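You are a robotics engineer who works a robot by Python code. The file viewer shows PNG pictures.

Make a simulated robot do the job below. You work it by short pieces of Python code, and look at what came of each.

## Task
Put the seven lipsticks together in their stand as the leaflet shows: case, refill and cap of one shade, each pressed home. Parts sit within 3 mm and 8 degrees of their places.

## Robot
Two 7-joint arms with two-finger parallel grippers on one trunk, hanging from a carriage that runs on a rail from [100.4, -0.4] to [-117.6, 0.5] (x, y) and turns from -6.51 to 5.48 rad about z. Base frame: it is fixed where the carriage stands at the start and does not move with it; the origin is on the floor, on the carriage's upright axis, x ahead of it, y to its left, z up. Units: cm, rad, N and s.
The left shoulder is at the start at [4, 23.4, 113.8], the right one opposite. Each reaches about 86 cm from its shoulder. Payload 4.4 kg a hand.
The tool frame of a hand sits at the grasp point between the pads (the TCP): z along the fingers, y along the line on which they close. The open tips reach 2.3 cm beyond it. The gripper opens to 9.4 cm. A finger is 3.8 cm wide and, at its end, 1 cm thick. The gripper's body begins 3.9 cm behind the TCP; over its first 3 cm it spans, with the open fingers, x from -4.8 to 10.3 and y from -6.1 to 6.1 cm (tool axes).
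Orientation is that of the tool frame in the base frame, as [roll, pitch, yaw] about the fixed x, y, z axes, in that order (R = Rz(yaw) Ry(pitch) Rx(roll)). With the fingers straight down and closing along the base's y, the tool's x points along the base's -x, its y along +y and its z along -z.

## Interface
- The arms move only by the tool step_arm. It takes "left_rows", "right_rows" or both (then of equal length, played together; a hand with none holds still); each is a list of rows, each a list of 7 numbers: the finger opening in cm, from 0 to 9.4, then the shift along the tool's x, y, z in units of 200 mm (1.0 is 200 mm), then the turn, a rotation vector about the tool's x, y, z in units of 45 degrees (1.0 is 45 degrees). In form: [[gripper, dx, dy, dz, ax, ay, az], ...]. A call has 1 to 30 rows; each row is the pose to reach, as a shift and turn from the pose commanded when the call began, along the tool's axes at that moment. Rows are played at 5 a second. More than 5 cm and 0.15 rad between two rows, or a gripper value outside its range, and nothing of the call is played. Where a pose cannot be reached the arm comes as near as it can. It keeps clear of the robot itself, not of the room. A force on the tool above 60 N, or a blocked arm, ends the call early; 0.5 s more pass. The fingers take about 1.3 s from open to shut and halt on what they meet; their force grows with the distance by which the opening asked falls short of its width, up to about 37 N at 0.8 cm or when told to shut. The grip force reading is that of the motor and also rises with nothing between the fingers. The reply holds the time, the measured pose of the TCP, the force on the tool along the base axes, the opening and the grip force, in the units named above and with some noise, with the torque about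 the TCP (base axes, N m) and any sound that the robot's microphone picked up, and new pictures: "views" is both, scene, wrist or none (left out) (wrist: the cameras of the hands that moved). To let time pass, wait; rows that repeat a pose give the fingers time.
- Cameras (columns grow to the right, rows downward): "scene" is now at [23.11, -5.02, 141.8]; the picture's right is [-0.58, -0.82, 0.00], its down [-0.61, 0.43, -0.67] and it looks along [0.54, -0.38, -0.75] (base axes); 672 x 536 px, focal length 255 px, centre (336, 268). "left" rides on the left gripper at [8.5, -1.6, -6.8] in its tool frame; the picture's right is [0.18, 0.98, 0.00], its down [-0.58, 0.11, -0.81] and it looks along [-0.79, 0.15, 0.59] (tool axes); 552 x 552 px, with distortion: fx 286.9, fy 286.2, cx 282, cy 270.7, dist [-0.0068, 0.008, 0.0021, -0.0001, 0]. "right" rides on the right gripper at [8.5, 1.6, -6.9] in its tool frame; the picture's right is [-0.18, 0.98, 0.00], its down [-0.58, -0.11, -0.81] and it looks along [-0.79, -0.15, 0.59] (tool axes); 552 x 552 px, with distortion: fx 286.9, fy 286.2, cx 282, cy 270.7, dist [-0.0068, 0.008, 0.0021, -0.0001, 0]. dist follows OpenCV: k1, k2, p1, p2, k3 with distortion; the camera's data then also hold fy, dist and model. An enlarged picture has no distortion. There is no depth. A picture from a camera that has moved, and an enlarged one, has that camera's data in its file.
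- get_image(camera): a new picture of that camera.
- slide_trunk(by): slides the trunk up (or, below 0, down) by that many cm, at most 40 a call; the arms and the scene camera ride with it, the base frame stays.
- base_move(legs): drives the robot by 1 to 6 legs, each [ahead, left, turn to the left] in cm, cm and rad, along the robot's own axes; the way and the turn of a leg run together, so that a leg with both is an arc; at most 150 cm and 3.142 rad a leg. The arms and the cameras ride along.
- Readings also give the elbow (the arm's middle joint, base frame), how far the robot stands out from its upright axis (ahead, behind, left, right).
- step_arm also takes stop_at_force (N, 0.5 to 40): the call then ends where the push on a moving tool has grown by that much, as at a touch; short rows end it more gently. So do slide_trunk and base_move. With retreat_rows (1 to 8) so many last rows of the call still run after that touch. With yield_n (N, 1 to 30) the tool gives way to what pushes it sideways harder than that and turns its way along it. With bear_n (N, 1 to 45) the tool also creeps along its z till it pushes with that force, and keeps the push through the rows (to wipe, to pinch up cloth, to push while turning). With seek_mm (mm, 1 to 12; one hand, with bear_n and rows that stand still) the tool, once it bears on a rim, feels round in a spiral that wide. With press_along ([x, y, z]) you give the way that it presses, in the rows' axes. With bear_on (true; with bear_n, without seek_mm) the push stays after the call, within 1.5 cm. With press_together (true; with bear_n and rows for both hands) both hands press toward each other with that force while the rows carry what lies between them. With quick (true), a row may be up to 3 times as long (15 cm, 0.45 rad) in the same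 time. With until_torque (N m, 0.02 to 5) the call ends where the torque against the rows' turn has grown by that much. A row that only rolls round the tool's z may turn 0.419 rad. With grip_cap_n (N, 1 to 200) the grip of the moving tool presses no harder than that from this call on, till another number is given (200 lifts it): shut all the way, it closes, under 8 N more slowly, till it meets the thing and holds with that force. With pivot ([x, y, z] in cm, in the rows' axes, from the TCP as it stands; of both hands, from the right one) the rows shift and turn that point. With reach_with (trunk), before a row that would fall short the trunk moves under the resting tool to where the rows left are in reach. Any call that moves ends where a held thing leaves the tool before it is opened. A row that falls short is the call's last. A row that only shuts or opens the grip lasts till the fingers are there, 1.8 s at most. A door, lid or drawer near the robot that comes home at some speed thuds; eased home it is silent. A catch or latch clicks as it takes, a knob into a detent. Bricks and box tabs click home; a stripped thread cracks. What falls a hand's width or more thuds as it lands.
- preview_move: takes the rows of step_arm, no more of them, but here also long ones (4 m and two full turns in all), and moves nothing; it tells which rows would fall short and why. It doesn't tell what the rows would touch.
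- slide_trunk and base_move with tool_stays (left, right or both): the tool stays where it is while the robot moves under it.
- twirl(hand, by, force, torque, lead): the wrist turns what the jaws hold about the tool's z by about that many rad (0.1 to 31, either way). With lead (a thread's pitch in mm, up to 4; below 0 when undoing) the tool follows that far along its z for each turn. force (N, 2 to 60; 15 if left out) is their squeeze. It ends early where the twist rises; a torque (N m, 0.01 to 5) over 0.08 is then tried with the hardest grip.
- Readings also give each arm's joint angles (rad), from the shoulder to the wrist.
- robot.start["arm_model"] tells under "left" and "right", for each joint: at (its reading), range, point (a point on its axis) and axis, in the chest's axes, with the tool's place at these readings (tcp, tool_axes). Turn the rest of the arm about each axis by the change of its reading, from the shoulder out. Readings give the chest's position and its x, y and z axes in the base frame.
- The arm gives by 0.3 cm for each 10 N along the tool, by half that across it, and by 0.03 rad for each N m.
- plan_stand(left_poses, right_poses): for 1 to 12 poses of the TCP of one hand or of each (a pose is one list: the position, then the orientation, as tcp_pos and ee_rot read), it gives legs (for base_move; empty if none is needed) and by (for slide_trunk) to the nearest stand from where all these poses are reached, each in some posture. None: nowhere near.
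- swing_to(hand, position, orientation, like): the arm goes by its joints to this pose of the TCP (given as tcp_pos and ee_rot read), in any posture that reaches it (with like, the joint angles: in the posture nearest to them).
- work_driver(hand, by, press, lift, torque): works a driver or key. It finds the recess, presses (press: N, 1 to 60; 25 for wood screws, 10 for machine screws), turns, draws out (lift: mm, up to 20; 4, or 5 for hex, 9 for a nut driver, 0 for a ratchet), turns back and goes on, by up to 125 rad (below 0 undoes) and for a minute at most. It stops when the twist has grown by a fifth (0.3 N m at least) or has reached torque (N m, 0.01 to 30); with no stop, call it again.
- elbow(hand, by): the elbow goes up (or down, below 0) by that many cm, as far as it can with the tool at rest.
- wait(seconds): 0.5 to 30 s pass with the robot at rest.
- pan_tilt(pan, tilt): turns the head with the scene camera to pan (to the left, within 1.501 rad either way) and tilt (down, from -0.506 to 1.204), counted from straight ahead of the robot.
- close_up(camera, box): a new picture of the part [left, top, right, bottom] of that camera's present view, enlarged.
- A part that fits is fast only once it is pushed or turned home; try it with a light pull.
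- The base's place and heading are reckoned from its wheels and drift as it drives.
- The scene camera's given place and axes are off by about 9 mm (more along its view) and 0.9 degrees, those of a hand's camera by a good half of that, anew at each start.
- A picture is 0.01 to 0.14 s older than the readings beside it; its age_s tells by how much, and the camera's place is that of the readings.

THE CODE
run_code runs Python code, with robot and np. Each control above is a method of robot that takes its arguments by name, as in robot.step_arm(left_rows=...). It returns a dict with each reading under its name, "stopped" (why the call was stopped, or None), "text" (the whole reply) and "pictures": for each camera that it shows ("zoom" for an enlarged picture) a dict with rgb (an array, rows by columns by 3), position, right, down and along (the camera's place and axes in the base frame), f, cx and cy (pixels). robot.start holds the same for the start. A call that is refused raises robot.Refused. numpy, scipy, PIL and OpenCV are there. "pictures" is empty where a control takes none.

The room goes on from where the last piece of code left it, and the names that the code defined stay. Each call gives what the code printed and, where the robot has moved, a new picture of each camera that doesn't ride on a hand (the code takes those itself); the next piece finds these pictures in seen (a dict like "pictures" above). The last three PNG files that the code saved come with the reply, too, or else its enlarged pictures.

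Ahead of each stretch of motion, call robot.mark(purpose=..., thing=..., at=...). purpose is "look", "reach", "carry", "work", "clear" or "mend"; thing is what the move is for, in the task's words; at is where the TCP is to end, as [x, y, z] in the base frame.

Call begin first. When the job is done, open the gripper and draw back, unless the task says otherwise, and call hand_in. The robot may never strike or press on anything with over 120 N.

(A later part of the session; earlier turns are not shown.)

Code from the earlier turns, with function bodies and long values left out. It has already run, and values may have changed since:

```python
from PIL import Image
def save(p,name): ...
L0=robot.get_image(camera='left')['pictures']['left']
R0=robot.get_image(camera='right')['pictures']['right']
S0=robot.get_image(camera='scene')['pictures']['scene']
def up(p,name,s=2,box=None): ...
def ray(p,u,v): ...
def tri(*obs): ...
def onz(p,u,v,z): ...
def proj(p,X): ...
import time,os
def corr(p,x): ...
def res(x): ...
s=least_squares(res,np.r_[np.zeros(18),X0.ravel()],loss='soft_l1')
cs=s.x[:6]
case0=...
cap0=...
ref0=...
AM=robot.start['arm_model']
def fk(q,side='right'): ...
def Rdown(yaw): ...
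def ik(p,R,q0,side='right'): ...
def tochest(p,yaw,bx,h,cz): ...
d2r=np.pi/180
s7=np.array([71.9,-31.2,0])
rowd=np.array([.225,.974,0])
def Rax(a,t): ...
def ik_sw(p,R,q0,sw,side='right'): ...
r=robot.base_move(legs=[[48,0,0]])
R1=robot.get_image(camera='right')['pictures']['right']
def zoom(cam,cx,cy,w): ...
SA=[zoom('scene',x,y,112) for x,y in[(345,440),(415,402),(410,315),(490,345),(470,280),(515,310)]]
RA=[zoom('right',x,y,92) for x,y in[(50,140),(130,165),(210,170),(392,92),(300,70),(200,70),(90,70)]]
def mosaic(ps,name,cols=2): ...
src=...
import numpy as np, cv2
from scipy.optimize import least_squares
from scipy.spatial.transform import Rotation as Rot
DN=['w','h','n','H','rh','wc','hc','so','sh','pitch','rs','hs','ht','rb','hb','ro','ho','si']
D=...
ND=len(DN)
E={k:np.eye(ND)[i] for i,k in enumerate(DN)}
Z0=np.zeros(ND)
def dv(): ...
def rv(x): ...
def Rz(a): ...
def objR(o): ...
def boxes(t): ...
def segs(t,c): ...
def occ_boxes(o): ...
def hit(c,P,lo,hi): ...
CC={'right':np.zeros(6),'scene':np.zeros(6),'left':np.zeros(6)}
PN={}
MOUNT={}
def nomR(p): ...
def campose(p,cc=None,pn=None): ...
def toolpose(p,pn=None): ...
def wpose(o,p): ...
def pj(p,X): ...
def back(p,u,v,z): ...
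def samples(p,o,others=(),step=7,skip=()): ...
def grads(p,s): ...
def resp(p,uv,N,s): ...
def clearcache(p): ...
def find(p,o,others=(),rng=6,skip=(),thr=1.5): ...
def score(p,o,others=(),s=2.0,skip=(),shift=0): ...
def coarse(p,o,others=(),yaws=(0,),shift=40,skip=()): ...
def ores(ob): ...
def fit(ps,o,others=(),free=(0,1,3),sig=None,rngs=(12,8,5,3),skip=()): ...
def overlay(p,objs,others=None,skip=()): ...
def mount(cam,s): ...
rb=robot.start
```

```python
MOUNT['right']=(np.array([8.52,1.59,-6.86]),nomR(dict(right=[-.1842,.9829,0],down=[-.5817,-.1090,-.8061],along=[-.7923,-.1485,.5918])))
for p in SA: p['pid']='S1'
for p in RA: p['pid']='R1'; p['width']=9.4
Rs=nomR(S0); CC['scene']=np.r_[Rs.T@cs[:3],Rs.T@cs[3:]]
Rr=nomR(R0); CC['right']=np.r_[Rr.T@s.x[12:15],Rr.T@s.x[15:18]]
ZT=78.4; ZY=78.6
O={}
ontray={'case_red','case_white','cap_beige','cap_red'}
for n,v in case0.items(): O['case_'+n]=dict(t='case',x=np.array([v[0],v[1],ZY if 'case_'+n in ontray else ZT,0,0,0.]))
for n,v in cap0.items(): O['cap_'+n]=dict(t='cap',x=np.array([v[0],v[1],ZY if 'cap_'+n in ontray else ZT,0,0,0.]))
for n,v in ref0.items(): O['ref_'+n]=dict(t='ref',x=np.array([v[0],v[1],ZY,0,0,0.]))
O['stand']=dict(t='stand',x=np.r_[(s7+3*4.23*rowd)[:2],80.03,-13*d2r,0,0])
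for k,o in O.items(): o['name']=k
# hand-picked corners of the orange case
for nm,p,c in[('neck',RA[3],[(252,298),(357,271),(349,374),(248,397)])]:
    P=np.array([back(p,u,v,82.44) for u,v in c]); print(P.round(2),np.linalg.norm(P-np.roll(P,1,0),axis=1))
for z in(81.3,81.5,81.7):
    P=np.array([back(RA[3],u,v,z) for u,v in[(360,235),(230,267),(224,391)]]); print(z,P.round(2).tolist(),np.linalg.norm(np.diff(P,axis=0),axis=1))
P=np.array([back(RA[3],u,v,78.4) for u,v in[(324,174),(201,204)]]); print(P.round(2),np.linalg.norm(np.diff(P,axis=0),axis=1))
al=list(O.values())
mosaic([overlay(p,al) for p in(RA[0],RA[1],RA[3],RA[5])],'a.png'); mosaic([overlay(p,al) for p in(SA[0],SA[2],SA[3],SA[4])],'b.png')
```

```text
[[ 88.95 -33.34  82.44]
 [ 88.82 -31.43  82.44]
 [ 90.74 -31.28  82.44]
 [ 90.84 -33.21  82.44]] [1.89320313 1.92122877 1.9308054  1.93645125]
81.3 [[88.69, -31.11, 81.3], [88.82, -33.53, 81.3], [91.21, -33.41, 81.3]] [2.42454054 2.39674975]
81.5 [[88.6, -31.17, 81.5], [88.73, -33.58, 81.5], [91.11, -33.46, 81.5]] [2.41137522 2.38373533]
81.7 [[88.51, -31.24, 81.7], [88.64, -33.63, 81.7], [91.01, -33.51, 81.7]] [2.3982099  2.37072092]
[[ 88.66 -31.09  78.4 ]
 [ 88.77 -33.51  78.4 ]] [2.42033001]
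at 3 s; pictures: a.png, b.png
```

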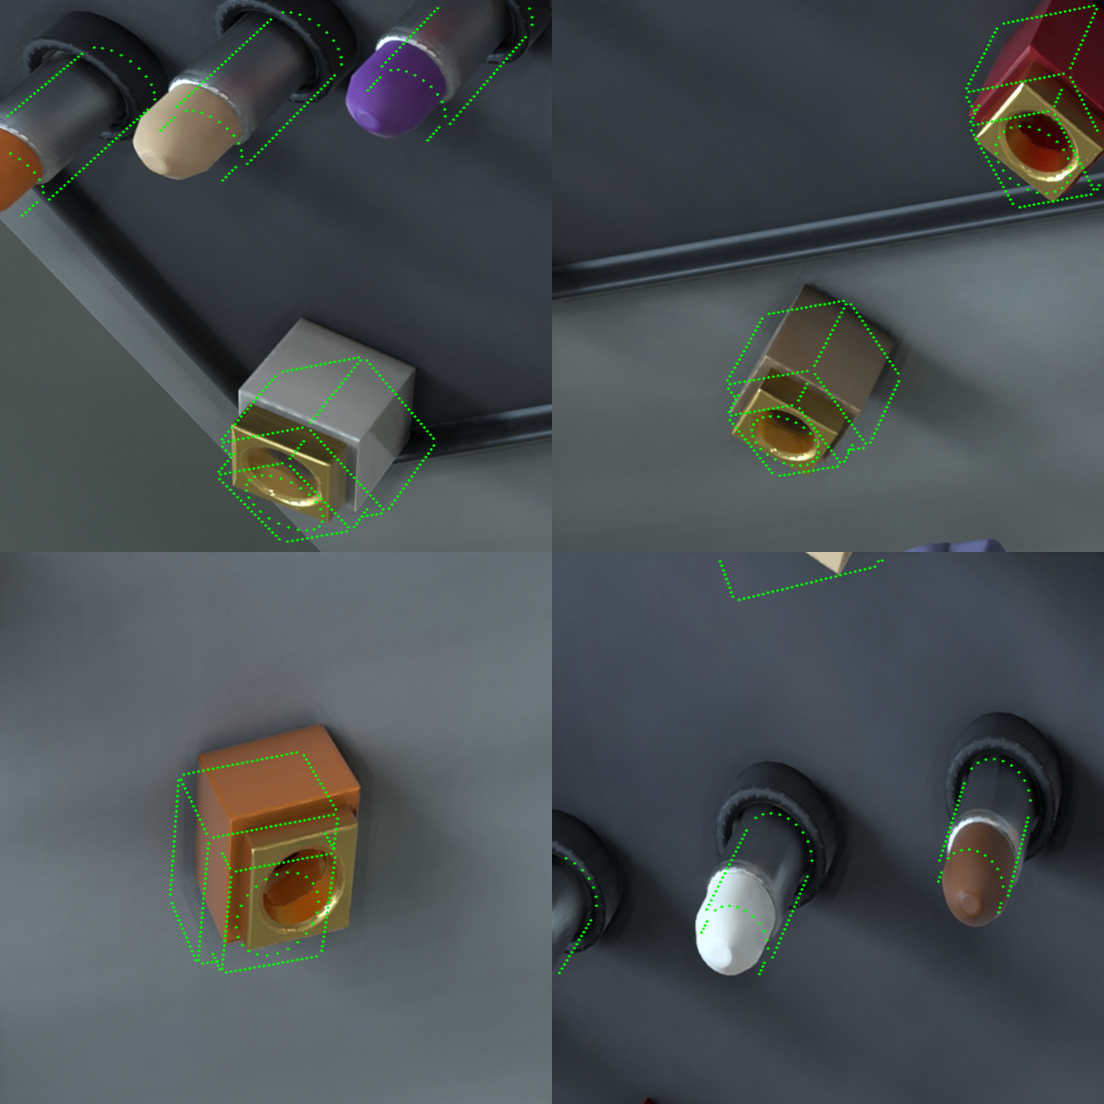

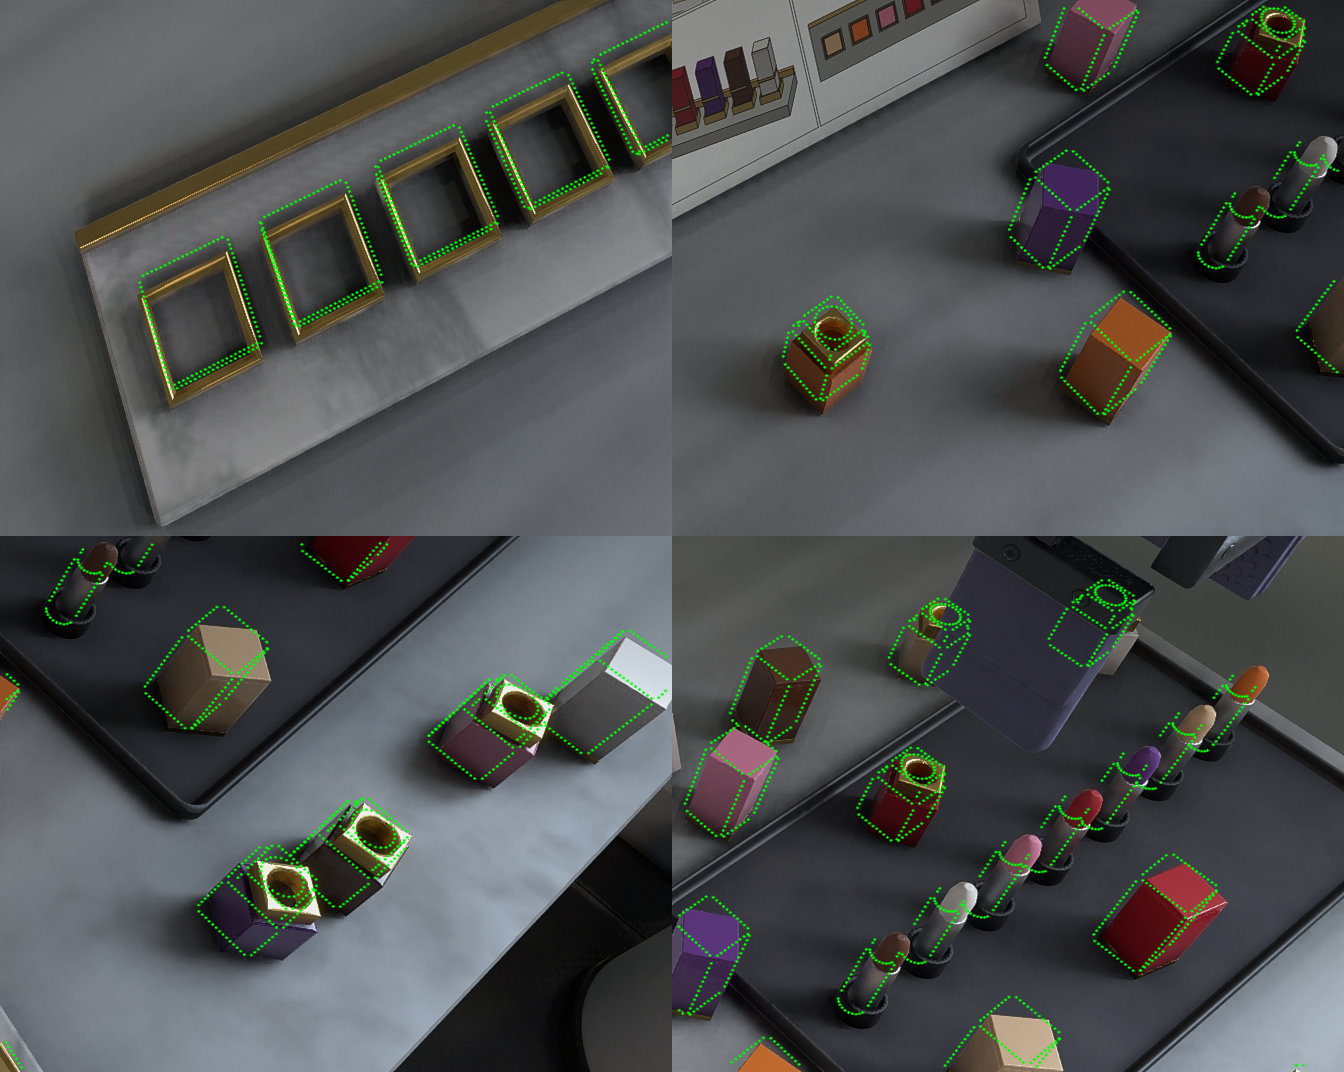

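```python
src2=r'''
def inview(p,o,m=25):
    t,R=wpose(o,p); X=t+R[:,2]*2; c,Rc=campose(p)
    if (X-c)@Rc[:,2]<2: return False
    u=pj(p,X); H,W=p['rgb'].shape[:2]
    if o['t']=='stand': m=-400
    return m<u[0]<W-m and m<u[1]<H-m
def observe(p,o,al,shift=30,yaws=(0,),skip=(),rngs=(8,5,3),free=None,sig=None):
    q=dict(o); q['x']=o['x'].copy(); oth=[a for a in al if a is not o]
    if len(samples(p,q,oth,skip=skip)[1])<25: return None
    if shift: coarse(p,q,oth,yaws,shift,skip)
    if free is None: free,sig=((0,1),(10,10)) if o['t'] in('ref','hold') else ((0,1,2,3),(10,10,.3,10))
    try: st=fit([p],q,oth,free,sig,rngs,skip)
    except ValueError: return None
    ob=find(p,q,oth,2.5,skip); ob['o']=o; ob['st']=st; ob['x']=q['x'].copy(); return ob
SIGC={'right':[.35]*3+[.008]*3,'scene':[.6]*3+[.012]*3,'left':[.35]*3+[.008]*3}
LEV={}   # named support heights
def ba(obs,dims=(),cams=('right','scene'),pn_sig=(.05,.0015),extra=None,verbose=True,nfev=12):
    objs=[]
    for b in obs:
        if not any(b['o'] is o for o in objs): objs.append(b['o'])
    pids=sorted({b['p']['pid'] for b in obs}); levs=sorted({o['lev'] for o in objs if 'lev' in o})
    slots=[]
    for c in cams: slots+=[(CC[c],i,0,SIGC[c][i],('c',c)) for i in range(6)]
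    for k in pids:
        PN.setdefault(k,np.zeros(6)); slots+=[(PN[k],i,0,pn_sig[i//3],('p',k)) for i in range(6)]
    for k in dims: slots.append((D,k,D[k],.3,('all',)))
    for k in levs: slots.append((LEV,k,LEV[k],5,('all',)))
    for o in objs:
        fr=o.get('free') or ((0,1) if o['t'] in('ref','hold') else (0,1,3))
        slots+=[(o['x'],i,o.get('mu',{}).get(i,o['x'][i]),o.get('sig',{}).get(i,5),('o',id(o))) for i in fr]
    wts=[min(1,np.sqrt(60/len(b['m'])))*b.get('w',1) for b in obs]
    def setx(x):
        for (a,i,*_),v in zip(slots,x): a[i]=v
        for o in objs:
            if 'lev' in o: o['x'][2]=LEV[o['lev']]+o.get('dz',0)
    mu=np.array([s[2] for s in slots]);sg=np.array([s[3] for s in slots]); x=np.array([s[0][s[1]] for s in slots],float)
    off=np.cumsum([0]+[len(b['m']) for b in obs])
    dep=[[j for j,b in enumerate(obs) if s[4][0]=='all' or s[4] in(('c',b['p']['cam']),('p',b['p']['pid']),('o',id(b['o'])))] for s in slots]
    W0=np.concatenate([np.full(len(b['m']),w) for b,w in zip(obs,wts)])/2.0
    for it in range(nfev):
        setx(x); r=np.concatenate([ores(b) for b in obs]); J=np.zeros((len(r),len(x)))
        for k in range(len(x)):
            xx=x.copy(); xx[k]+=1e-5; setx(xx)
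            for j in dep[k]: J[off[j]:off[j+1],k]=(ores(obs[j])-r[off[j]:off[j+1]])/1e-5
        setx(x); cs_=max(1.2,1.5*np.median(abs(r))) if it>1 else 50; w=W0/np.sqrt(1+(r/cs_)**2)
        A=(J*w[:,None]).T@(J*w[:,None])+np.diag(1/sg**2); g=(J*w[:,None]).T@(r*w)+(x-mu)/sg**2
        if extra:
            e0=np.array(extra()); Je=np.zeros((len(e0),len(x)))
            for k in range(len(x)):
                xx=x.copy(); xx[k]+=1e-5; setx(xx); Je[:,k]=(np.array(extra())-e0)/1e-5
            A+=Je.T@Je; g+=Je.T@e0
        dx=-np.linalg.solve(A,g); x=x+dx
        if it>2 and abs(dx).max()<2e-3: break
    setx(x); r=np.concatenate([ores(b) for b in obs]); sd=np.sqrt(np.diag(np.linalg.inv(A)))
    if verbose:
        print('it',it,'n',len(r),'mad',np.median(abs(r)).round(2))
        for j,c in enumerate(cams): print(c,CC[c].round(4),'+-',sd[6*j:6*j+6].round(4))
        print({k:round(D[k],3) for k in dims},{k:round(LEV[k],3) for k in levs})
    return [float(np.median(abs(ores(b)))) for b in obs]
'''
open('vis2.py','w').write(src2); exec(src2)
D.update(w=2.42,h=2.95,n=1.93,H=4.0,wc=2.42)
LEV.update(table=78.4,tray=78.6,marble=80.0)
for k,o in O.items(): o['lev']='marble' if k=='stand' else 'tray' if (k in ontray or k.startswith('ref')) else 'table'
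RA+= [dict(zoom('right',x,y,92),pid='R1',width=9.4) for x,y in[(285,108),(305,46),(82,46),(167,135),(125,182)]]
OBS=[]
t0=time.time()
for p in SA+RA:
    for k,o in O.items():
        if o['t']=='ref' or not inview(p,o): continue
        if p is SA[4] and k in('case_beige','case_white'): continue
        if p is SA[5] and k in('case_beige','case_white'): continue
        first=not o.get('seen') and k!='stand'
        ob=observe(p,o,al,40 if p['cam']=='right' else 24,np.arange(-45,45,5)*d2r if first else (0,))
        if ob is None: continue
        good=ob['st']['inl']>0.55*ob['st']['n']
        if good and first: o['x'][3]=ob['x'][3]; o['seen']=True
        if good: OBS.append(ob)
        print(p['pid'],k,ob['x'][:3].round(2),round(ob['x'][3]/d2r,1),ob['st'],good)
    clearcache(p)
print(time.time()-t0)
```

```text
S1 stand [ 74.42 -18.68  79.91] -12.9 {'inl': 300, 'n': 381, 'mad': 0.69} True
S1 stand [ 74.63 -18.71  79.98] -12.9 {'inl': 315, 'n': 362, 'mad': 0.53} True
S1 case_red [ 89.45 -61.39  78.61] 26.8 {'inl': 74, 'n': 91, 'mad': 0.61} True
S1 case_orange [ 89.81 -32.38  78.38] 3.2 {'inl': 75, 'n': 93, 'mad': 0.61} True
S1 cap_orange [ 82.45 -41.94  78.38] 10.8 {'inl': 64, 'n': 71, 'mad': 0.32} True
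S1 cap_purple [ 88.69 -45.08  78.66] 41.1 {'inl': 68, 'n': 68, 'mad': 0.21} True
S1 cap_pink [ 95.09 -54.52  78.41] 14.4 {'inl': 48, 'n': 51, 'mad': 0.19} True
S1 case_purple [ 70.03 -45.73  78.38] -42.8 {'inl': 103, 'n': 111, 'mad': 0.54} True
S1 case_brown [ 69.25 -50.47  78.34] 7.9 {'inl': 86, 'n': 104, 'mad': 0.36} True
S1 case_pink [ 68.89 -60.36  78.39] 14.8 {'inl': 93, 'n': 108, 'mad': 0.33} True
S1 cap_beige [ 77.33 -51.74  78.74] -42.4 {'inl': 71, 'n': 75, 'mad': 0.29} True
S1 cap_white [ 66.86 -65.18  78.37] 7.5 {'inl': 67, 'n': 71, 'mad': 0.15} True
S1 case_red [ 89.47 -61.39  78.62] 27.5 {'inl': 74, 'n': 91, 'mad': 0.61} True
S1 cap_red [ 77.84 -64.37  78.65] -12.6 {'inl': 74, 'n': 74, 'mad': 0.11} True
S1 cap_pink [ 95.1  -54.53  78.39] 14.3 {'inl': 59, 'n': 63, 'mad': 0.23} True
S1 cap_brown [ 98.   -61.52  77.86] -27.1 {'inl': 49, 'n': 51, 'mad': 0.33} True
S1 case_pink [ 68.89 -60.37  78.39] 14.9 {'inl': 94, 'n': 108, 'mad': 0.34} True
S1 cap_beige [ 77.33 -51.68  78.81] -42.2 {'inl': 71, 'n': 75, 'mad': 0.23} True
S1 cap_red [ 77.84 -64.38  78.64] -12.6 {'inl': 74, 'n': 74, 'mad': 0.1} True
S1 cap_white [ 66.86 -65.25  78.29] 7.5 {'inl': 75, 'n': 79, 'mad': 0.27} True
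R1 case_white [ 90.79 -79.43  78.66] -43.9 {'inl': 146, 'n': 178, 'mad': 0.43} True
R1 case_red [ 89.82 -61.57  78.05] 29.1 {'inl': 104, 'n': 139, 'mad': 0.53} True
R1 case_beige [ 95.87 -71.89  78.08] 34.3 {'inl': 129, 'n': 165, 'mad': 0.6} True
R1 case_red [ 89.53 -61.2   78.67] 28.7 {'inl': 58, 'n': 88, 'mad': 0.8} True
R1 cap_pink [ 95.15 -54.54  78.28] 14.5 {'inl': 119, 'n': 130, 'mad': 0.35} True
R1 cap_brown [ 97.9  -61.14  78.17] -28.4 {'inl': 112, 'n': 122, 'mad': 0.14} True
R1 case_orange [ 89.85 -32.32  78.48] 3.6 {'inl': 157, 'n': 198, 'mad': 0.7} True
R1 cap_orange [ 82.53 -41.9   78.16] 10.7 {'inl': 103, 'n': 103, 'mad': 0.14} True
R1 cap_purple [ 88.77 -45.25  78.5 ] 42.0 {'inl': 100, 'n': 108, 'mad': 0.36} True
R1 cap_red [ 77.97 -64.56  78.2 ] -12.7 {'inl': 124, 'n': 136, 'mad': 0.34} True
R1 cap_purple [ 88.87 -45.27  78.19] 41.8 {'inl': 139, 'n': 147, 'mad': 0.33} True
R1 cap_orange [ 82.53 -41.9   78.17] 10.7 {'inl': 131, 'n': 135, 'mad': 0.17} True
R1 cap_red [ 77.88 -64.27  78.65] -12.5 {'inl': 172, 'n': 209, 'mad': 0.29} True
R1 case_red [ 89.48 -61.15  78.77] 29.2 {'inl': 146, 'n': 187, 'mad': 0.42} True
R1 case_beige [ 95.72 -71.71  78.29] 34.5 {'inl': 121, 'n': 165, 'mad': 0.6} True
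7.886796712875366
at 3 s; pictures: 038_zoom.png, 039_zoom.png, 040_zoom.png
```

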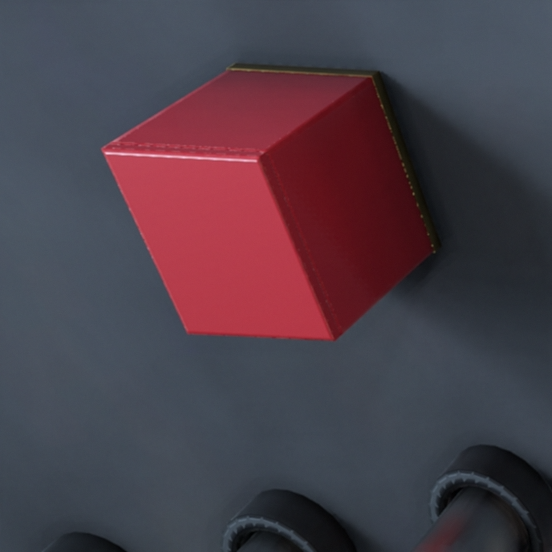

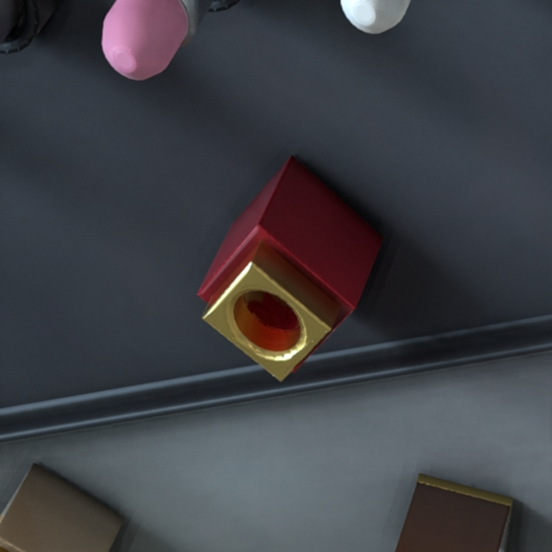

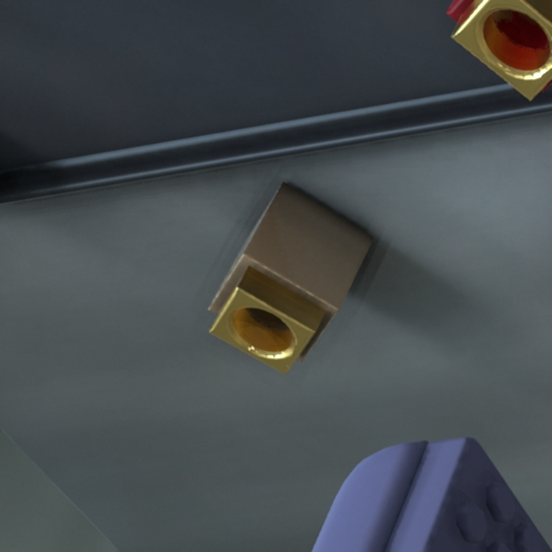

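```python
keep=(dict(D),dict(CC),dict(MOUNT),dict(LEV))
src=src.replace("'ho','si']","'ho','si','wb','hg','zb']").replace("si=2.55)","si=2.55,wb=2.52,hg=0.25,zb=0.)")
src=src.replace("if t=='cap': return [(Z0,E['wc']/2,Z0,E['hc'])]","if t=='cap': return [(Z0,E['wb']/2,Z0,E['hg']),(Z0,E['wc']/2,E['hg'],E['hc'])]")
src=src.replace("not(t=='case' and bi==1)","not(t in('case','cap') and bi==1)")
open('vis.py','w').write(src); exec(src); exec(src2)
D.update(keep[0]);CC.update(keep[1]);MOUNT.update(keep[2]);LEV.update(keep[3])
for b in OBS: b['o']['x'][:2]=b['x'][:2]
def reobs(views,objs,shift=0,skip=(),minfrac=.55,rngs=(6,3),excl=lambda p,k:False):
    out=[]
    for p in views:
        for o in objs:
            if not inview(p,o) or excl(p,o['name']): continue
            ob=observe(p,o,al,shift,skip=skip,rngs=rngs)
            if ob is not None and ob['st']['inl']>minfrac*ob['st']['n']: out.append(ob)
        clearcache(p)
    return out
ex=lambda p,k:p['pid']=='S1' and k in('case_beige','case_white')
nonref=[o for o in al if o['t']!='ref']
for it in range(2):
    OBS=reobs(SA+RA,nonref,shift=20 if it==0 else 0,excl=ex); print(len(OBS))
    m=ba(OBS,dims=('w','h','n','H','rh','wc','hc','wb','hg','so','sh','pitch'),extra=lambda:[(LEV['marble']-LEV['table']-1.6)/.05])
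for k,o in O.items(): print(k,o['x'][:3].round(2),round(o['x'][3]/d2r,1))
mosaic([overlay(p,al) for p in(RA[0],RA[5],RA[3],RA[9])],'a.png')
```

```text
35
it 9 n 4473 mad 0.42
right [-0.1234  0.1884 -0.3023  0.0017  0.0029 -0.0027] +- [0.3153 0.3049 0.3057 0.002  0.0052 0.004 ]
scene [-5.291e-01  5.847e-01  7.705e-01 -1.690e-02  4.500e-03  1.000e-04] +- [0.4428 0.3318 0.4549 0.0021 0.0045 0.005 ]
{'w': np.float64(2.444), 'h': np.float64(3.056), 'n': np.float64(1.968), 'H': np.float64(4.035), 'rh': np.float64(0.779), 'wc': np.float64(2.434), 'hc': np.float64(5.012), 'wb': np.float64(2.485), 'hg': np.float64(0.305), 'so': np.float64(3.062), 'sh': np.float64(1.469), 'pitch': np.float64(4.265)} {'marble': np.float64(79.731), 'table': np.float64(78.131), 'tray': np.float64(78.607)}
35
it 6 n 4597 mad 0.36
right [-0.1939  0.2043 -0.2828  0.0028  0.003  -0.0034] +- [0.3153 0.3049 0.3056 0.0019 0.0052 0.004 ]
scene [-0.6693  0.6211  0.7464 -0.0168  0.0061 -0.0011] +- [0.4432 0.3316 0.4545 0.0021 0.0045 0.005 ]
{'w': np.float64(2.454), 'h': np.float64(3.082), 'n': np.float64(1.975), 'H': np.float64(4.032), 'rh': np.float64(0.779), 'wc': np.float64(2.443), 'hc': np.float64(5.03), 'wb': np.float64(2.48), 'hg': np.float64(0.32), 'so': np.float64(3.063), 'sh': np.float64(1.52), 'pitch': np.float64(4.276)} {'marble': np.float64(79.584), 'table': np.float64(77.984), 'tray': np.float64(78.515)}
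case_purple [ 70.29 -46.17  77.98] -42.9
case_brown [ 69.48 -50.98  77.98] 7.8
case_pink [ 69.1  -61.14  77.98] 14.9
case_red [ 89.93 -61.87  78.52] 29.3
case_beige [ 96.32 -72.66  77.98] 34.4
case_white [ 91.22 -80.35  78.52] -44.0
case_orange [ 90.37 -32.62  77.98] 3.4
cap_beige [ 77.67 -52.2   78.52] -42.3
cap_red [ 78.16 -64.97  78.52] -12.6
cap_white [ 67.03 -66.05  77.98] 7.7
cap_orange [ 82.88 -42.34  77.98] 10.7
cap_purple [ 89.31 -45.77  77.98] 41.7
cap_pink [ 95.71 -55.19  77.98] 14.3
cap_brown [ 98.42 -61.82  77.98] -28.4
ref_brown [ 83.87 -51.2   78.6 ] 0.0
ref_white [ 83.94 -55.83  78.6 ] 0.0
ref_pink [ 83.82 -60.48  78.6 ] 0.0
ref_red [ 83.83 -65.12  78.6 ] 0.0
ref_purple [ 83.78 -69.77  78.6 ] 0.0
ref_beige [ 83.71 -74.38  78.6 ] 0.0
ref_orange [ 83.58 -78.97  78.6 ] 0.0
stand [ 74.83 -18.68  79.58] -13.6
at 3 s; pictures: a.png
```

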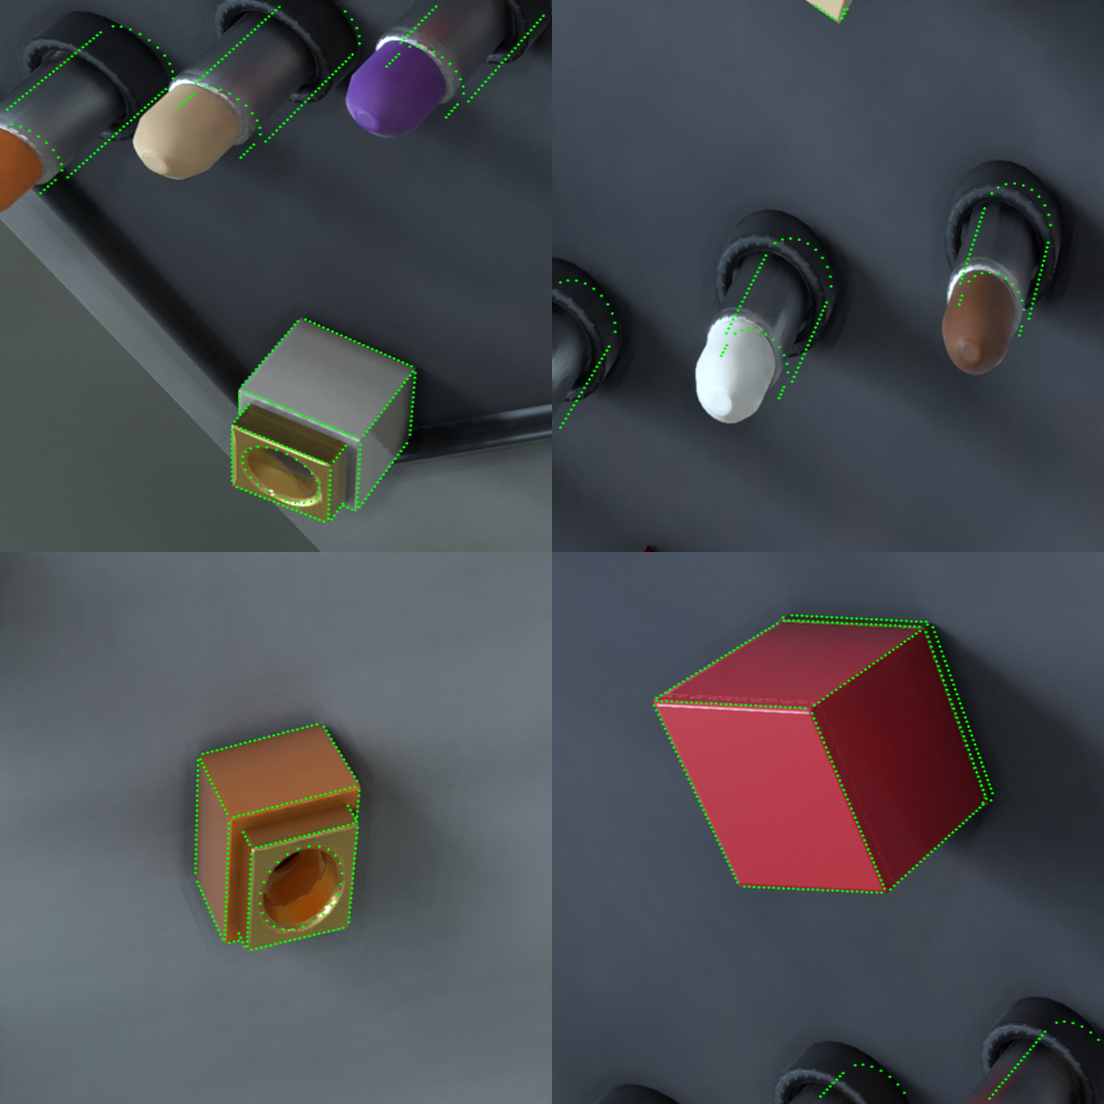

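```python
FA=[dict(zoom('right',x,y,w),pid='R1',width=9.41) for x,y,w in[(150,265,130),(410,240,150)]]
def fing_overlay(p,g):
    tp,tR=toolpose(p); im=p['rgb'].copy()
    for s_ in(1,-1):
        for a,b in[([1.9,g,2.3],[-1.9,g,2.3]),([1.9,g,2.3],[1.9,g,-2]),([-1.9,g,2.3],[-1.9,g,-2]),([1.9,g,2.3],[1.9,g+1,2.3]),([1.9,g,0],[-1.9,g,0])]:
            P=np.linspace(a,b,30)*[1,s_,1]
            for u in pj(p,P@tR.T+tp): cv2.circle(im,(int(u[0]*8),int(u[1]*8)),6,(0,255,0),-1,cv2.LINE_AA,3)
    return im
mosaic([fing_overlay(p,4.705) for p in FA],'a.png')
FS=dict(zoom('scene',487,230,112),pid='S1'); save(FS,'b.png')
```

```text
at 3 s; pictures: a.png, b.png
```

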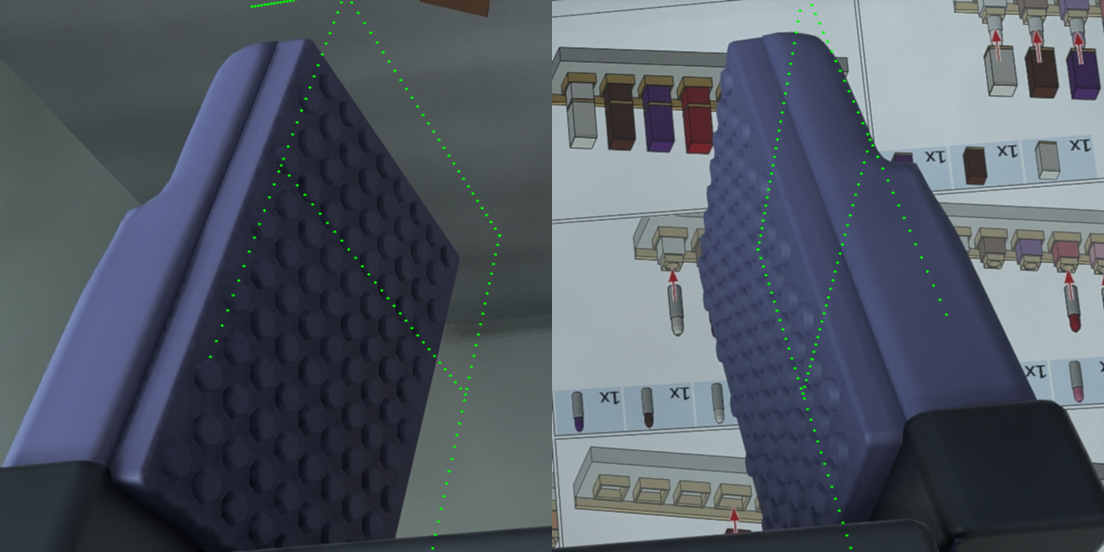

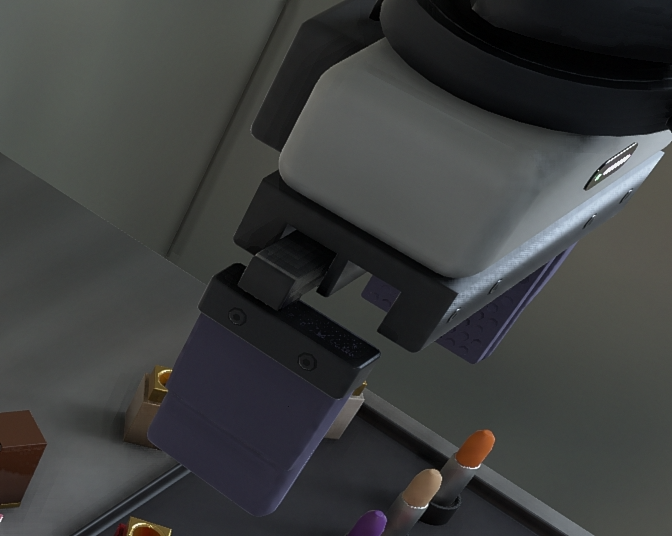

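```python
FP=dict(t='fing',x=np.array([1.86,2.26,0.05,-2.2,0,0.]))
fobs=[(FA[0],-1,1,'tip',(313,39)),(FA[0],-1,-1,'tip',(459,259)),(FA[0],-1,1,'rear',(143,480)),(FA[1],1,1,'tip',(179,42)),(FA[1],1,-1,'tip',(146,262)),(FA[1],1,1,'rear',(316,440))]
def fres(x=None):
    x=FP['x'] if x is None else x; r=[]
    for p,sy,sx,w,uv in fobs:
        tp,tR=toolpose(p); P=np.array([sx*x[0],sy*(p['width']/2+x[2]),x[1] if w=='tip' else x[3]])
        r+=list((pj(p,tp+tR@P)-uv)/3.)
    return r
def fres_all():
    # pad sizes are solved inside, with priors
    x=FP['x'][:4].copy(); mu=np.array([1.86,2.26,.05,-2.2]); sg=np.array([.06,.06,.05,1])
    f=lambda x:np.r_[fres(x),(x-mu)/sg]
    r0=f(x); J=np.array([(f(x+1e-4*e)-r0)/1e-4 for e in np.eye(4)]).T
    dx=-np.linalg.lstsq(J,r0,rcond=None)[0]; FP['sol']=x+dx
    return list(r0+J@dx)
extra=lambda:[(LEV['marble']-LEV['table']-1.6)/.05]+fres_all()
m=ba(OBS,dims=('w','h','n','H','rh','wc','hc','wb','hg','so','sh','pitch'),extra=extra)
print(np.round(fres_all(),1),FP['sol']); FP['x'][:4]=FP['sol']
for k,o in O.items():
    if o['t']!='ref': print(k,o['x'][:3].round(2),round(o['x'][3]/d2r,1))
print(PN)
```

```text
it 5 n 4597 mad 0.36
right [ 0.381  -0.0312 -0.8231  0.0032  0.0031 -0.0024] +- [0.041  0.059  0.1261 0.0019 0.0031 0.002 ]
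scene [-6.8790e-01  1.0478e+00  4.6440e-01 -1.7200e-02  6.6000e-03 -5.0000e-04] +- [0.3915 0.1528 0.4066 0.0021 0.003  0.0031]
{'w': np.float64(2.431), 'h': np.float64(3.055), 'n': np.float64(1.956), 'H': np.float64(3.995), 'rh': np.float64(0.772), 'wc': np.float64(2.42), 'hc': np.float64(4.983), 'wb': np.float64(2.458), 'hg': np.float64(0.317), 'so': np.float64(3.032), 'sh': np.float64(1.515), 'pitch': np.float64(4.235)} {'marble': np.float64(80.087), 'table': np.float64(78.487), 'tray': np.float64(79.01)}
[-0.5  0.3  0.1 -1.7  0.2  0.2 -0.7 -0.8  1.5  2.1 -0.1 -0.1 -1.1  0.1
 -0.5 -0.7] [ 1.79201074  2.26602909  0.02684109 -2.8503406 ]
case_purple [ 69.85 -45.46  78.49] -42.9
case_brown [ 69.05 -50.22  78.49] 7.8
case_pink [ 68.67 -60.29  78.49] 14.8
case_red [ 89.3  -61.02  79.01] 29.3
case_beige [ 95.61 -71.7   78.49] 34.4
case_white [ 90.56 -79.32  79.01] -44.0
case_orange [ 89.75 -32.04  78.49] 3.4
cap_beige [ 77.16 -51.44  79.01] -42.3
cap_red [ 77.64 -64.08  79.01] -12.6
cap_white [ 66.6  -65.15  78.49] 7.7
cap_orange [ 82.32 -41.67  78.49] 10.7
cap_purple [ 88.69 -45.07  78.49] 41.7
cap_pink [ 95.03 -54.4   78.49] 14.3
cap_brown [ 97.7  -60.97  78.49] -28.4
stand [ 74.36 -18.22  80.09] -13.6
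{'R1': array([ 7.49619748e-04, -6.96706251e-03,  7.10285384e-03, -5.19431151e-04,
        2.94755614e-06,  7.27328032e-05]), 'S1': array([ 9.35433894e-05,  5.79261447e-03, -7.25284234e-03,  8.83068590e-05,
        2.66917450e-04, -6.22653384e-05])}
at 3 s; pictures: none, as the robot has not moved
```

```python
from scipy.interpolate import BSpline
LOG=[]
def meas(r,side='right'): return np.array(r[side+'_tcp_pos']),Rot.from_euler('xyz',r[side+'_ee_rot']).as_matrix()
CMD={'right':[np.array([81.48,-44.52,111.19]),Rdown(np.pi+0.0005),9.4],'left':[np.array([93.05,-0.6,106.63]),Rdown(np.pi),9.4]}
def torows(poses,side='right'):
    p0,R0_,_=CMD[side]
    return [[float(g),*map(float,R0_.T@(p-p0)/20),*map(float,Rot.from_matrix(R0_.T@R).as_rotvec()/(np.pi/4))] for p,R,g in poses]
def curve(ctrl,R1_,g1=None,side='right',vmax=4.2,wmax=.125,n=None,rwin=(0,1),gwin=(0,1),nmin=2):
    """smooth path from the commanded pose by control points; turn and opening blend in on the way"""
    p0,R0_,g0=CMD[side]; g1=g0 if g1 is None else g1
    C=np.array([p0]+[np.array(c,float) for c in ctrl]); k=min(2,len(C)-1)
    kn=np.r_[np.zeros(k),np.linspace(0,1,len(C)-k+1),np.ones(k)]; Pd=BSpline(kn,C,k)(np.linspace(0,1,400))
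    sl=np.r_[0,np.cumsum(np.linalg.norm(np.diff(Pd,axis=0),axis=1))]+np.linspace(0,1e-6,400); L=sl[-1]
    w=Rot.from_matrix(R0_.T@R1_).as_rotvec()
    def ease(t,a=.3):
        v=1/(1-a); return np.where(t<a,v*t*t/(2*a),np.where(t>1-a,1-v*(1-t)**2/(2*a),v*(t-a/2)))
    win=lambda s_,ww:np.clip((s_-ww[0])/(ww[1]-ww[0]),0,1)
    for N in ([n] if n else range(nmin,31)):
        s_=ease(np.arange(N+1)/N,min(.35,3/N)); P=np.stack([np.interp(s_*L,sl,Pd[:,i]) for i in range(3)],1); fr=win(s_,rwin)
        if np.linalg.norm(np.diff(P,axis=0),axis=1).max()<=vmax and np.diff(fr).max()*np.linalg.norm(w)<=wmax: break
    return [(P[i],R0_@rv(w*fr[i]),g0+(g1-g0)*win(s_[i],gwin)) for i in range(1,N+1)]
def brief(r):
    print('t',r['time_s'],'stop',r['stopped'],'tcp',r['right_tcp_pos'],r['right_ee_rot'],'F',r['right_force'],'T',r['right_wrist_torque'],'w',r['right_width'],r['right_finger_force'],'elb',r['right_elbow'],'chest z',r['chest position'][2])
    known=('time_s','left_','right_','trunk travel','robot x','stands out','chest ','head pan')
    for l in r['text'].split('\n'):
        if not l.startswith(known) or 'mean' in l: print('   >',l)
def play(poses,left=None,quiet=False,**kw):
    a=dict(right_rows=torows(poses))
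    if left: a['left_rows']=torows(left,'left')
    r=robot.step_arm(**a,**kw); LOG.append(r); global LAST; LAST=r
    CMD['right']=list(poses[-1])
    if left: CMD['left']=list(left[-1])
    if not quiet: brief(r); print('   cmd',CMD['right'][0].round(2),'err',(meas(r)[0]-CMD['right'][0]).round(2),(Rot.from_matrix(meas(r)[1]@CMD['right'][1].T).as_rotvec()).round(4),'q',r['right_joint angles'])
    return r
o=O['case_beige']; yaw=o['x'][3]-np.pi
PP=curve([[92,-66,101],[o['x'][0],o['x'][1],89.0]],Rdown(yaw),4.6)
PL=curve([[90,19.5,108.6]],Rdown(np.pi),side='left',n=len(PP))
print(len(PP)); print(robot.preview_move(right_rows=torows(PP),left_rows=torows(PL,'left'))['text'])
```

```text
13
every row is in reach
at 3 s; pictures: scene
```

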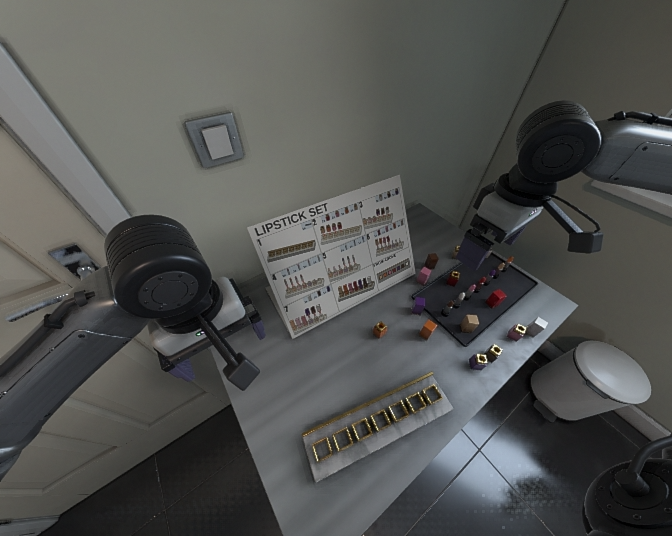

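```python
robot.mark(purpose='reach',thing='beige case',at=[95.6,-71.7,82.75])
r=play(PP,PL)
print(r['left_tcp_pos'],r['left_elbow'])
R2=robot.get_image(camera='right')['pictures']['right']; up(R2,'R2.png',1.5)
print(R2['position'])
```

```text
t 6.3 stop None tcp [95.41, -71.82, 88.97] [-3.141, 0.0, -2.541] F [-0.6, 0.5, 0.6] T [0.02, 0.01, 0.05] w 4.6 0.0 elb [69.64, -56.6, 118.6] chest z 113.97
   > left joints allow a turn about the tool's z of: [4.363, -1.745]
   > right joints allow a turn about the tool's z of: [4.189, -1.92]
   cmd [ 95.61 -71.7   89.  ] err [-0.2  -0.12 -0.03] [-0.0005 -0.0003  0.0008] q [-1.169, 2.039, 0.417, 0.93, 2.25, -1.094, -1.054]
[90.07, 19.45, 108.39] [79.18, 49.26, 117.63]
[ 87.58 -75.34  95.92]
at 6 s; pictures: scene, R2.png
```

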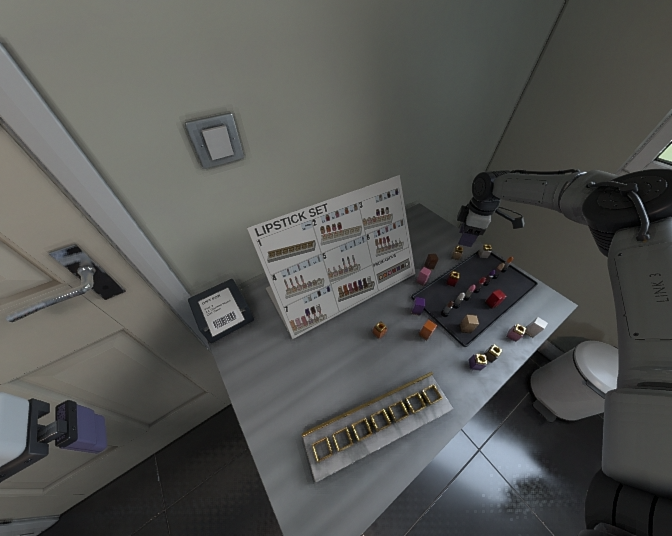

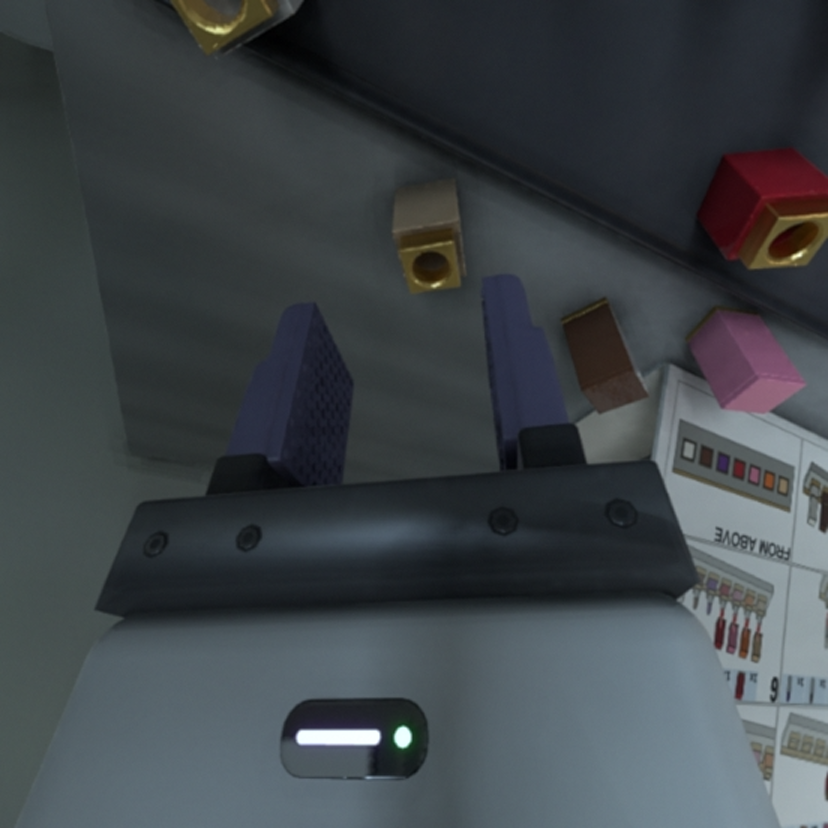

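```python
def aim(X,w,pid,cam='right',base=None):
    b=base or CUR; u=proj(corrcam(b),X)[0]
    p=zoom(cam,u[0],u[1],w); p['pid']=pid
    if cam=='right': p['width']=b['width']
    return p
def corrcam(b):
    c,R=campose(b); q=dict(b); q.update(position=c,right=R[:,0],down=R[:,1],along=R[:,2]); return q
def here(pid):
    global CUR
    CUR=robot.get_image(camera='right')['pictures']['right']; CUR.update(cam='right',pid=pid,width=LAST['right_width'])
    tp,tR=toolpose(CUR,np.zeros(6)); mp,mR=meas(LAST)
    print(pid,'tcp by camera',tp.round(2),'read',mp,'rot diff',Rot.from_matrix(tR@mR.T).as_rotvec().round(4),'vs cmd',Rot.from_matrix(tR@CMD['right'][1].T).as_rotvec().round(4))
    return CUR
def ctr(o,z=2.2): 
    t,R=wpose(o,CUR); return t+R[:,2]*z
here('R2')
RB=[aim(ctr(O[k]),w,'R2') for k,w in[('case_beige',100),('case_red',110),('cap_brown',100),('cap_pink',100),('case_white',110)]]
mosaic([overlay(p,al) for p in RB[:4]],'a.png')
FB=[dict(zoom('right',x,y,w),pid='R2',width=4.6) for x,y,w in[(200,255,130),(345,245,140)]]
mosaic([fing_overlay(p,2.3) for p in FB],'b.png')
```

```text
R2 tcp by camera [ 95.52 -71.84  89.07] read [ 95.41 -71.82  88.97] rot diff [-0.0008 -0.001   0.0003] vs cmd [-0.0013 -0.0013  0.0011]
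at 6 s; pictures: a.png, b.png
```

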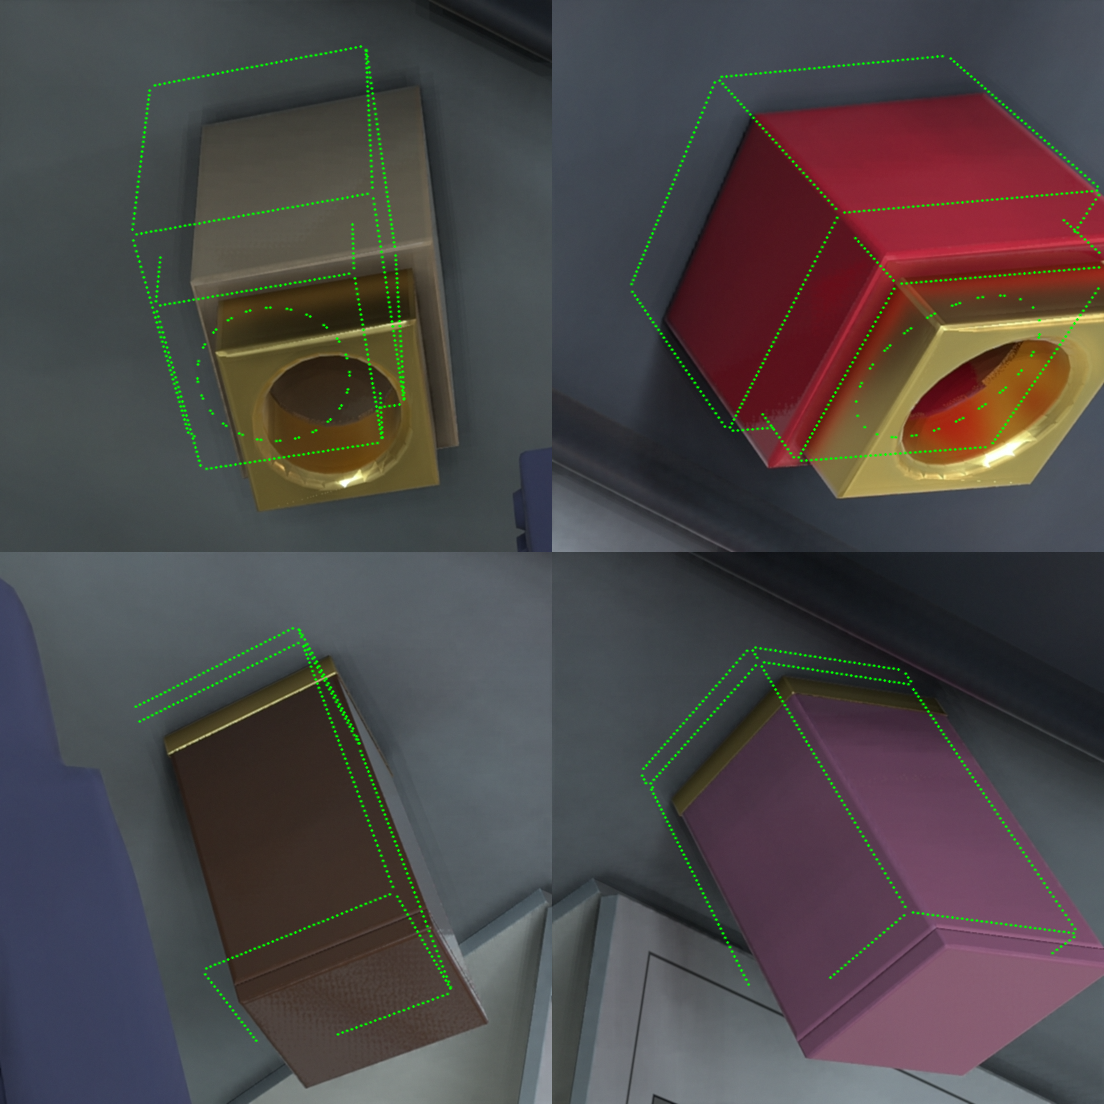

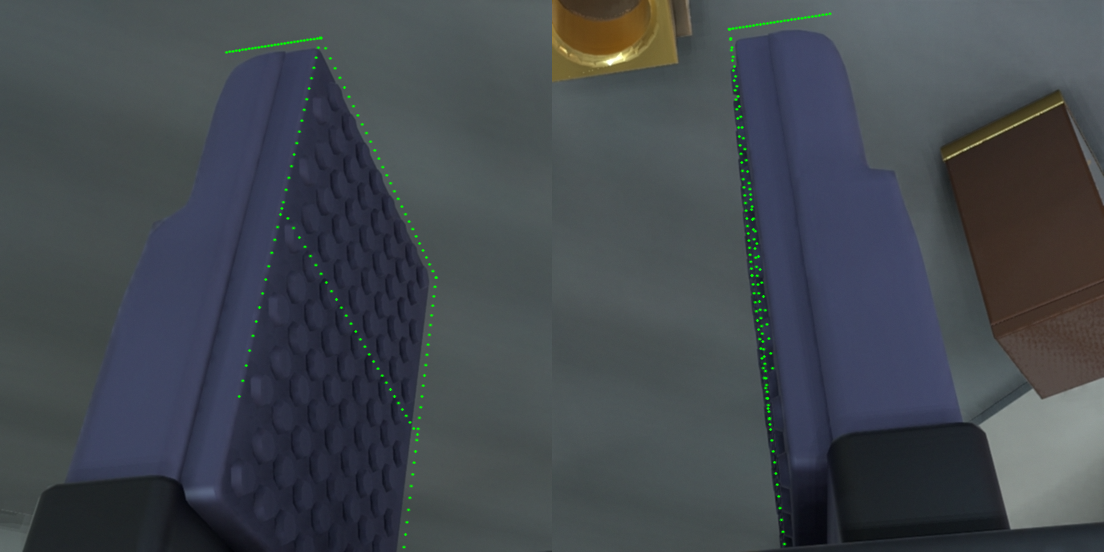

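```python
fobs+=[(FB[0],-1,1,'tip',(319,50)),(FB[0],-1,-1,'tip',(429,275)),(FB[0],-1,1,'rear',(215,490)),(FB[1],1,1,'tip',(184,42)),(FB[1],1,1,'rear',(241,467))]
new=[]
for p,k in zip(RB,('case_beige','case_red','cap_brown','cap_pink')):
    ob=observe(p,O[k],al,80,rngs=(14,10,6,3)); print(k,ob['st'],(ob['x']-O[k]['x']).round(3)); new.append(ob); clearcache(p)
DIMS=('w','h','n','H','rh','wc','hc','wb','hg','so','sh','pitch')
m=ba(OBS+new,dims=DIMS,extra=extra); print(np.round(m[-4:],2)); print({k:v.round(4) for k,v in PN.items()})
print(np.round(fres_all(),1),FP['sol'])
mosaic([overlay(p,al) for p in RB[:4]],'a.png')
```

```text
case_beige {'inl': 298, 'n': 368, 'mad': 0.57} [-0.045  0.628  0.429  0.001  0.     0.   ]
case_red {'inl': 273, 'n': 359, 'mad': 0.56} [ 0.051  0.505  0.298 -0.001  0.     0.   ]
cap_brown {'inl': 220, 'n': 253, 'mad': 0.62} [0.116 0.655 0.244 0.004 0.    0.   ]
cap_pink {'inl': 197, 'n': 223, 'mad': 0.26} [0.032 0.525 0.347 0.025 0.    0.   ]
it 4 n 5744 mad 0.4
right [ 0.3331 -0.0091 -0.9389  0.0041  0.0075 -0.004 ] +- [0.0237 0.0539 0.0853 0.0014 0.0018 0.0014]
scene [-0.1012  1.0914  0.6072 -0.0171  0.002  -0.0031] +- [0.1543 0.1352 0.1691 0.002  0.0023 0.0022]
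{'w': np.float64(2.403), 'h': np.float64(3.033), 'n': np.float64(1.936), 'H': np.float64(3.97), 'rh': np.float64(0.762), 'wc': np.float64(2.393), 'hc': np.float64(4.908), 'wb': np.float64(2.445), 'hg': np.float64(0.315), 'so': np.float64(2.994), 'sh': np.float64(1.5), 'pitch': np.float64(4.181)} {'marble': np.float64(80.689), 'table': np.float64(79.089), 'tray': np.float64(79.523)}
[0.33 0.47 0.37 0.63]
{'R1': array([ 0.0323, -0.0032,  0.0352, -0.0002, -0.0007,  0.0006]), 'S1': array([-0.0019,  0.0022, -0.0082,  0.0001,  0.0003,  0.    ]), 'R2': array([-0.0302,  0.0006, -0.0272,  0.0002,  0.0007,  0.0002])}
[-0.9  0.1 -0.6 -1.7  0.1 -0.2 -0.6 -0.2  1.1  2.6  0.1 -0.  -0.  -0.3
 -0.5 -0.1  1.2  1.7 -0.1 -0.6 -0.3 -1.2 -0.9  0.1  0.4 -0.7] [ 1.80740868  2.26745596  0.07097407 -2.86020772]
at 6 s; pictures: a.png
```

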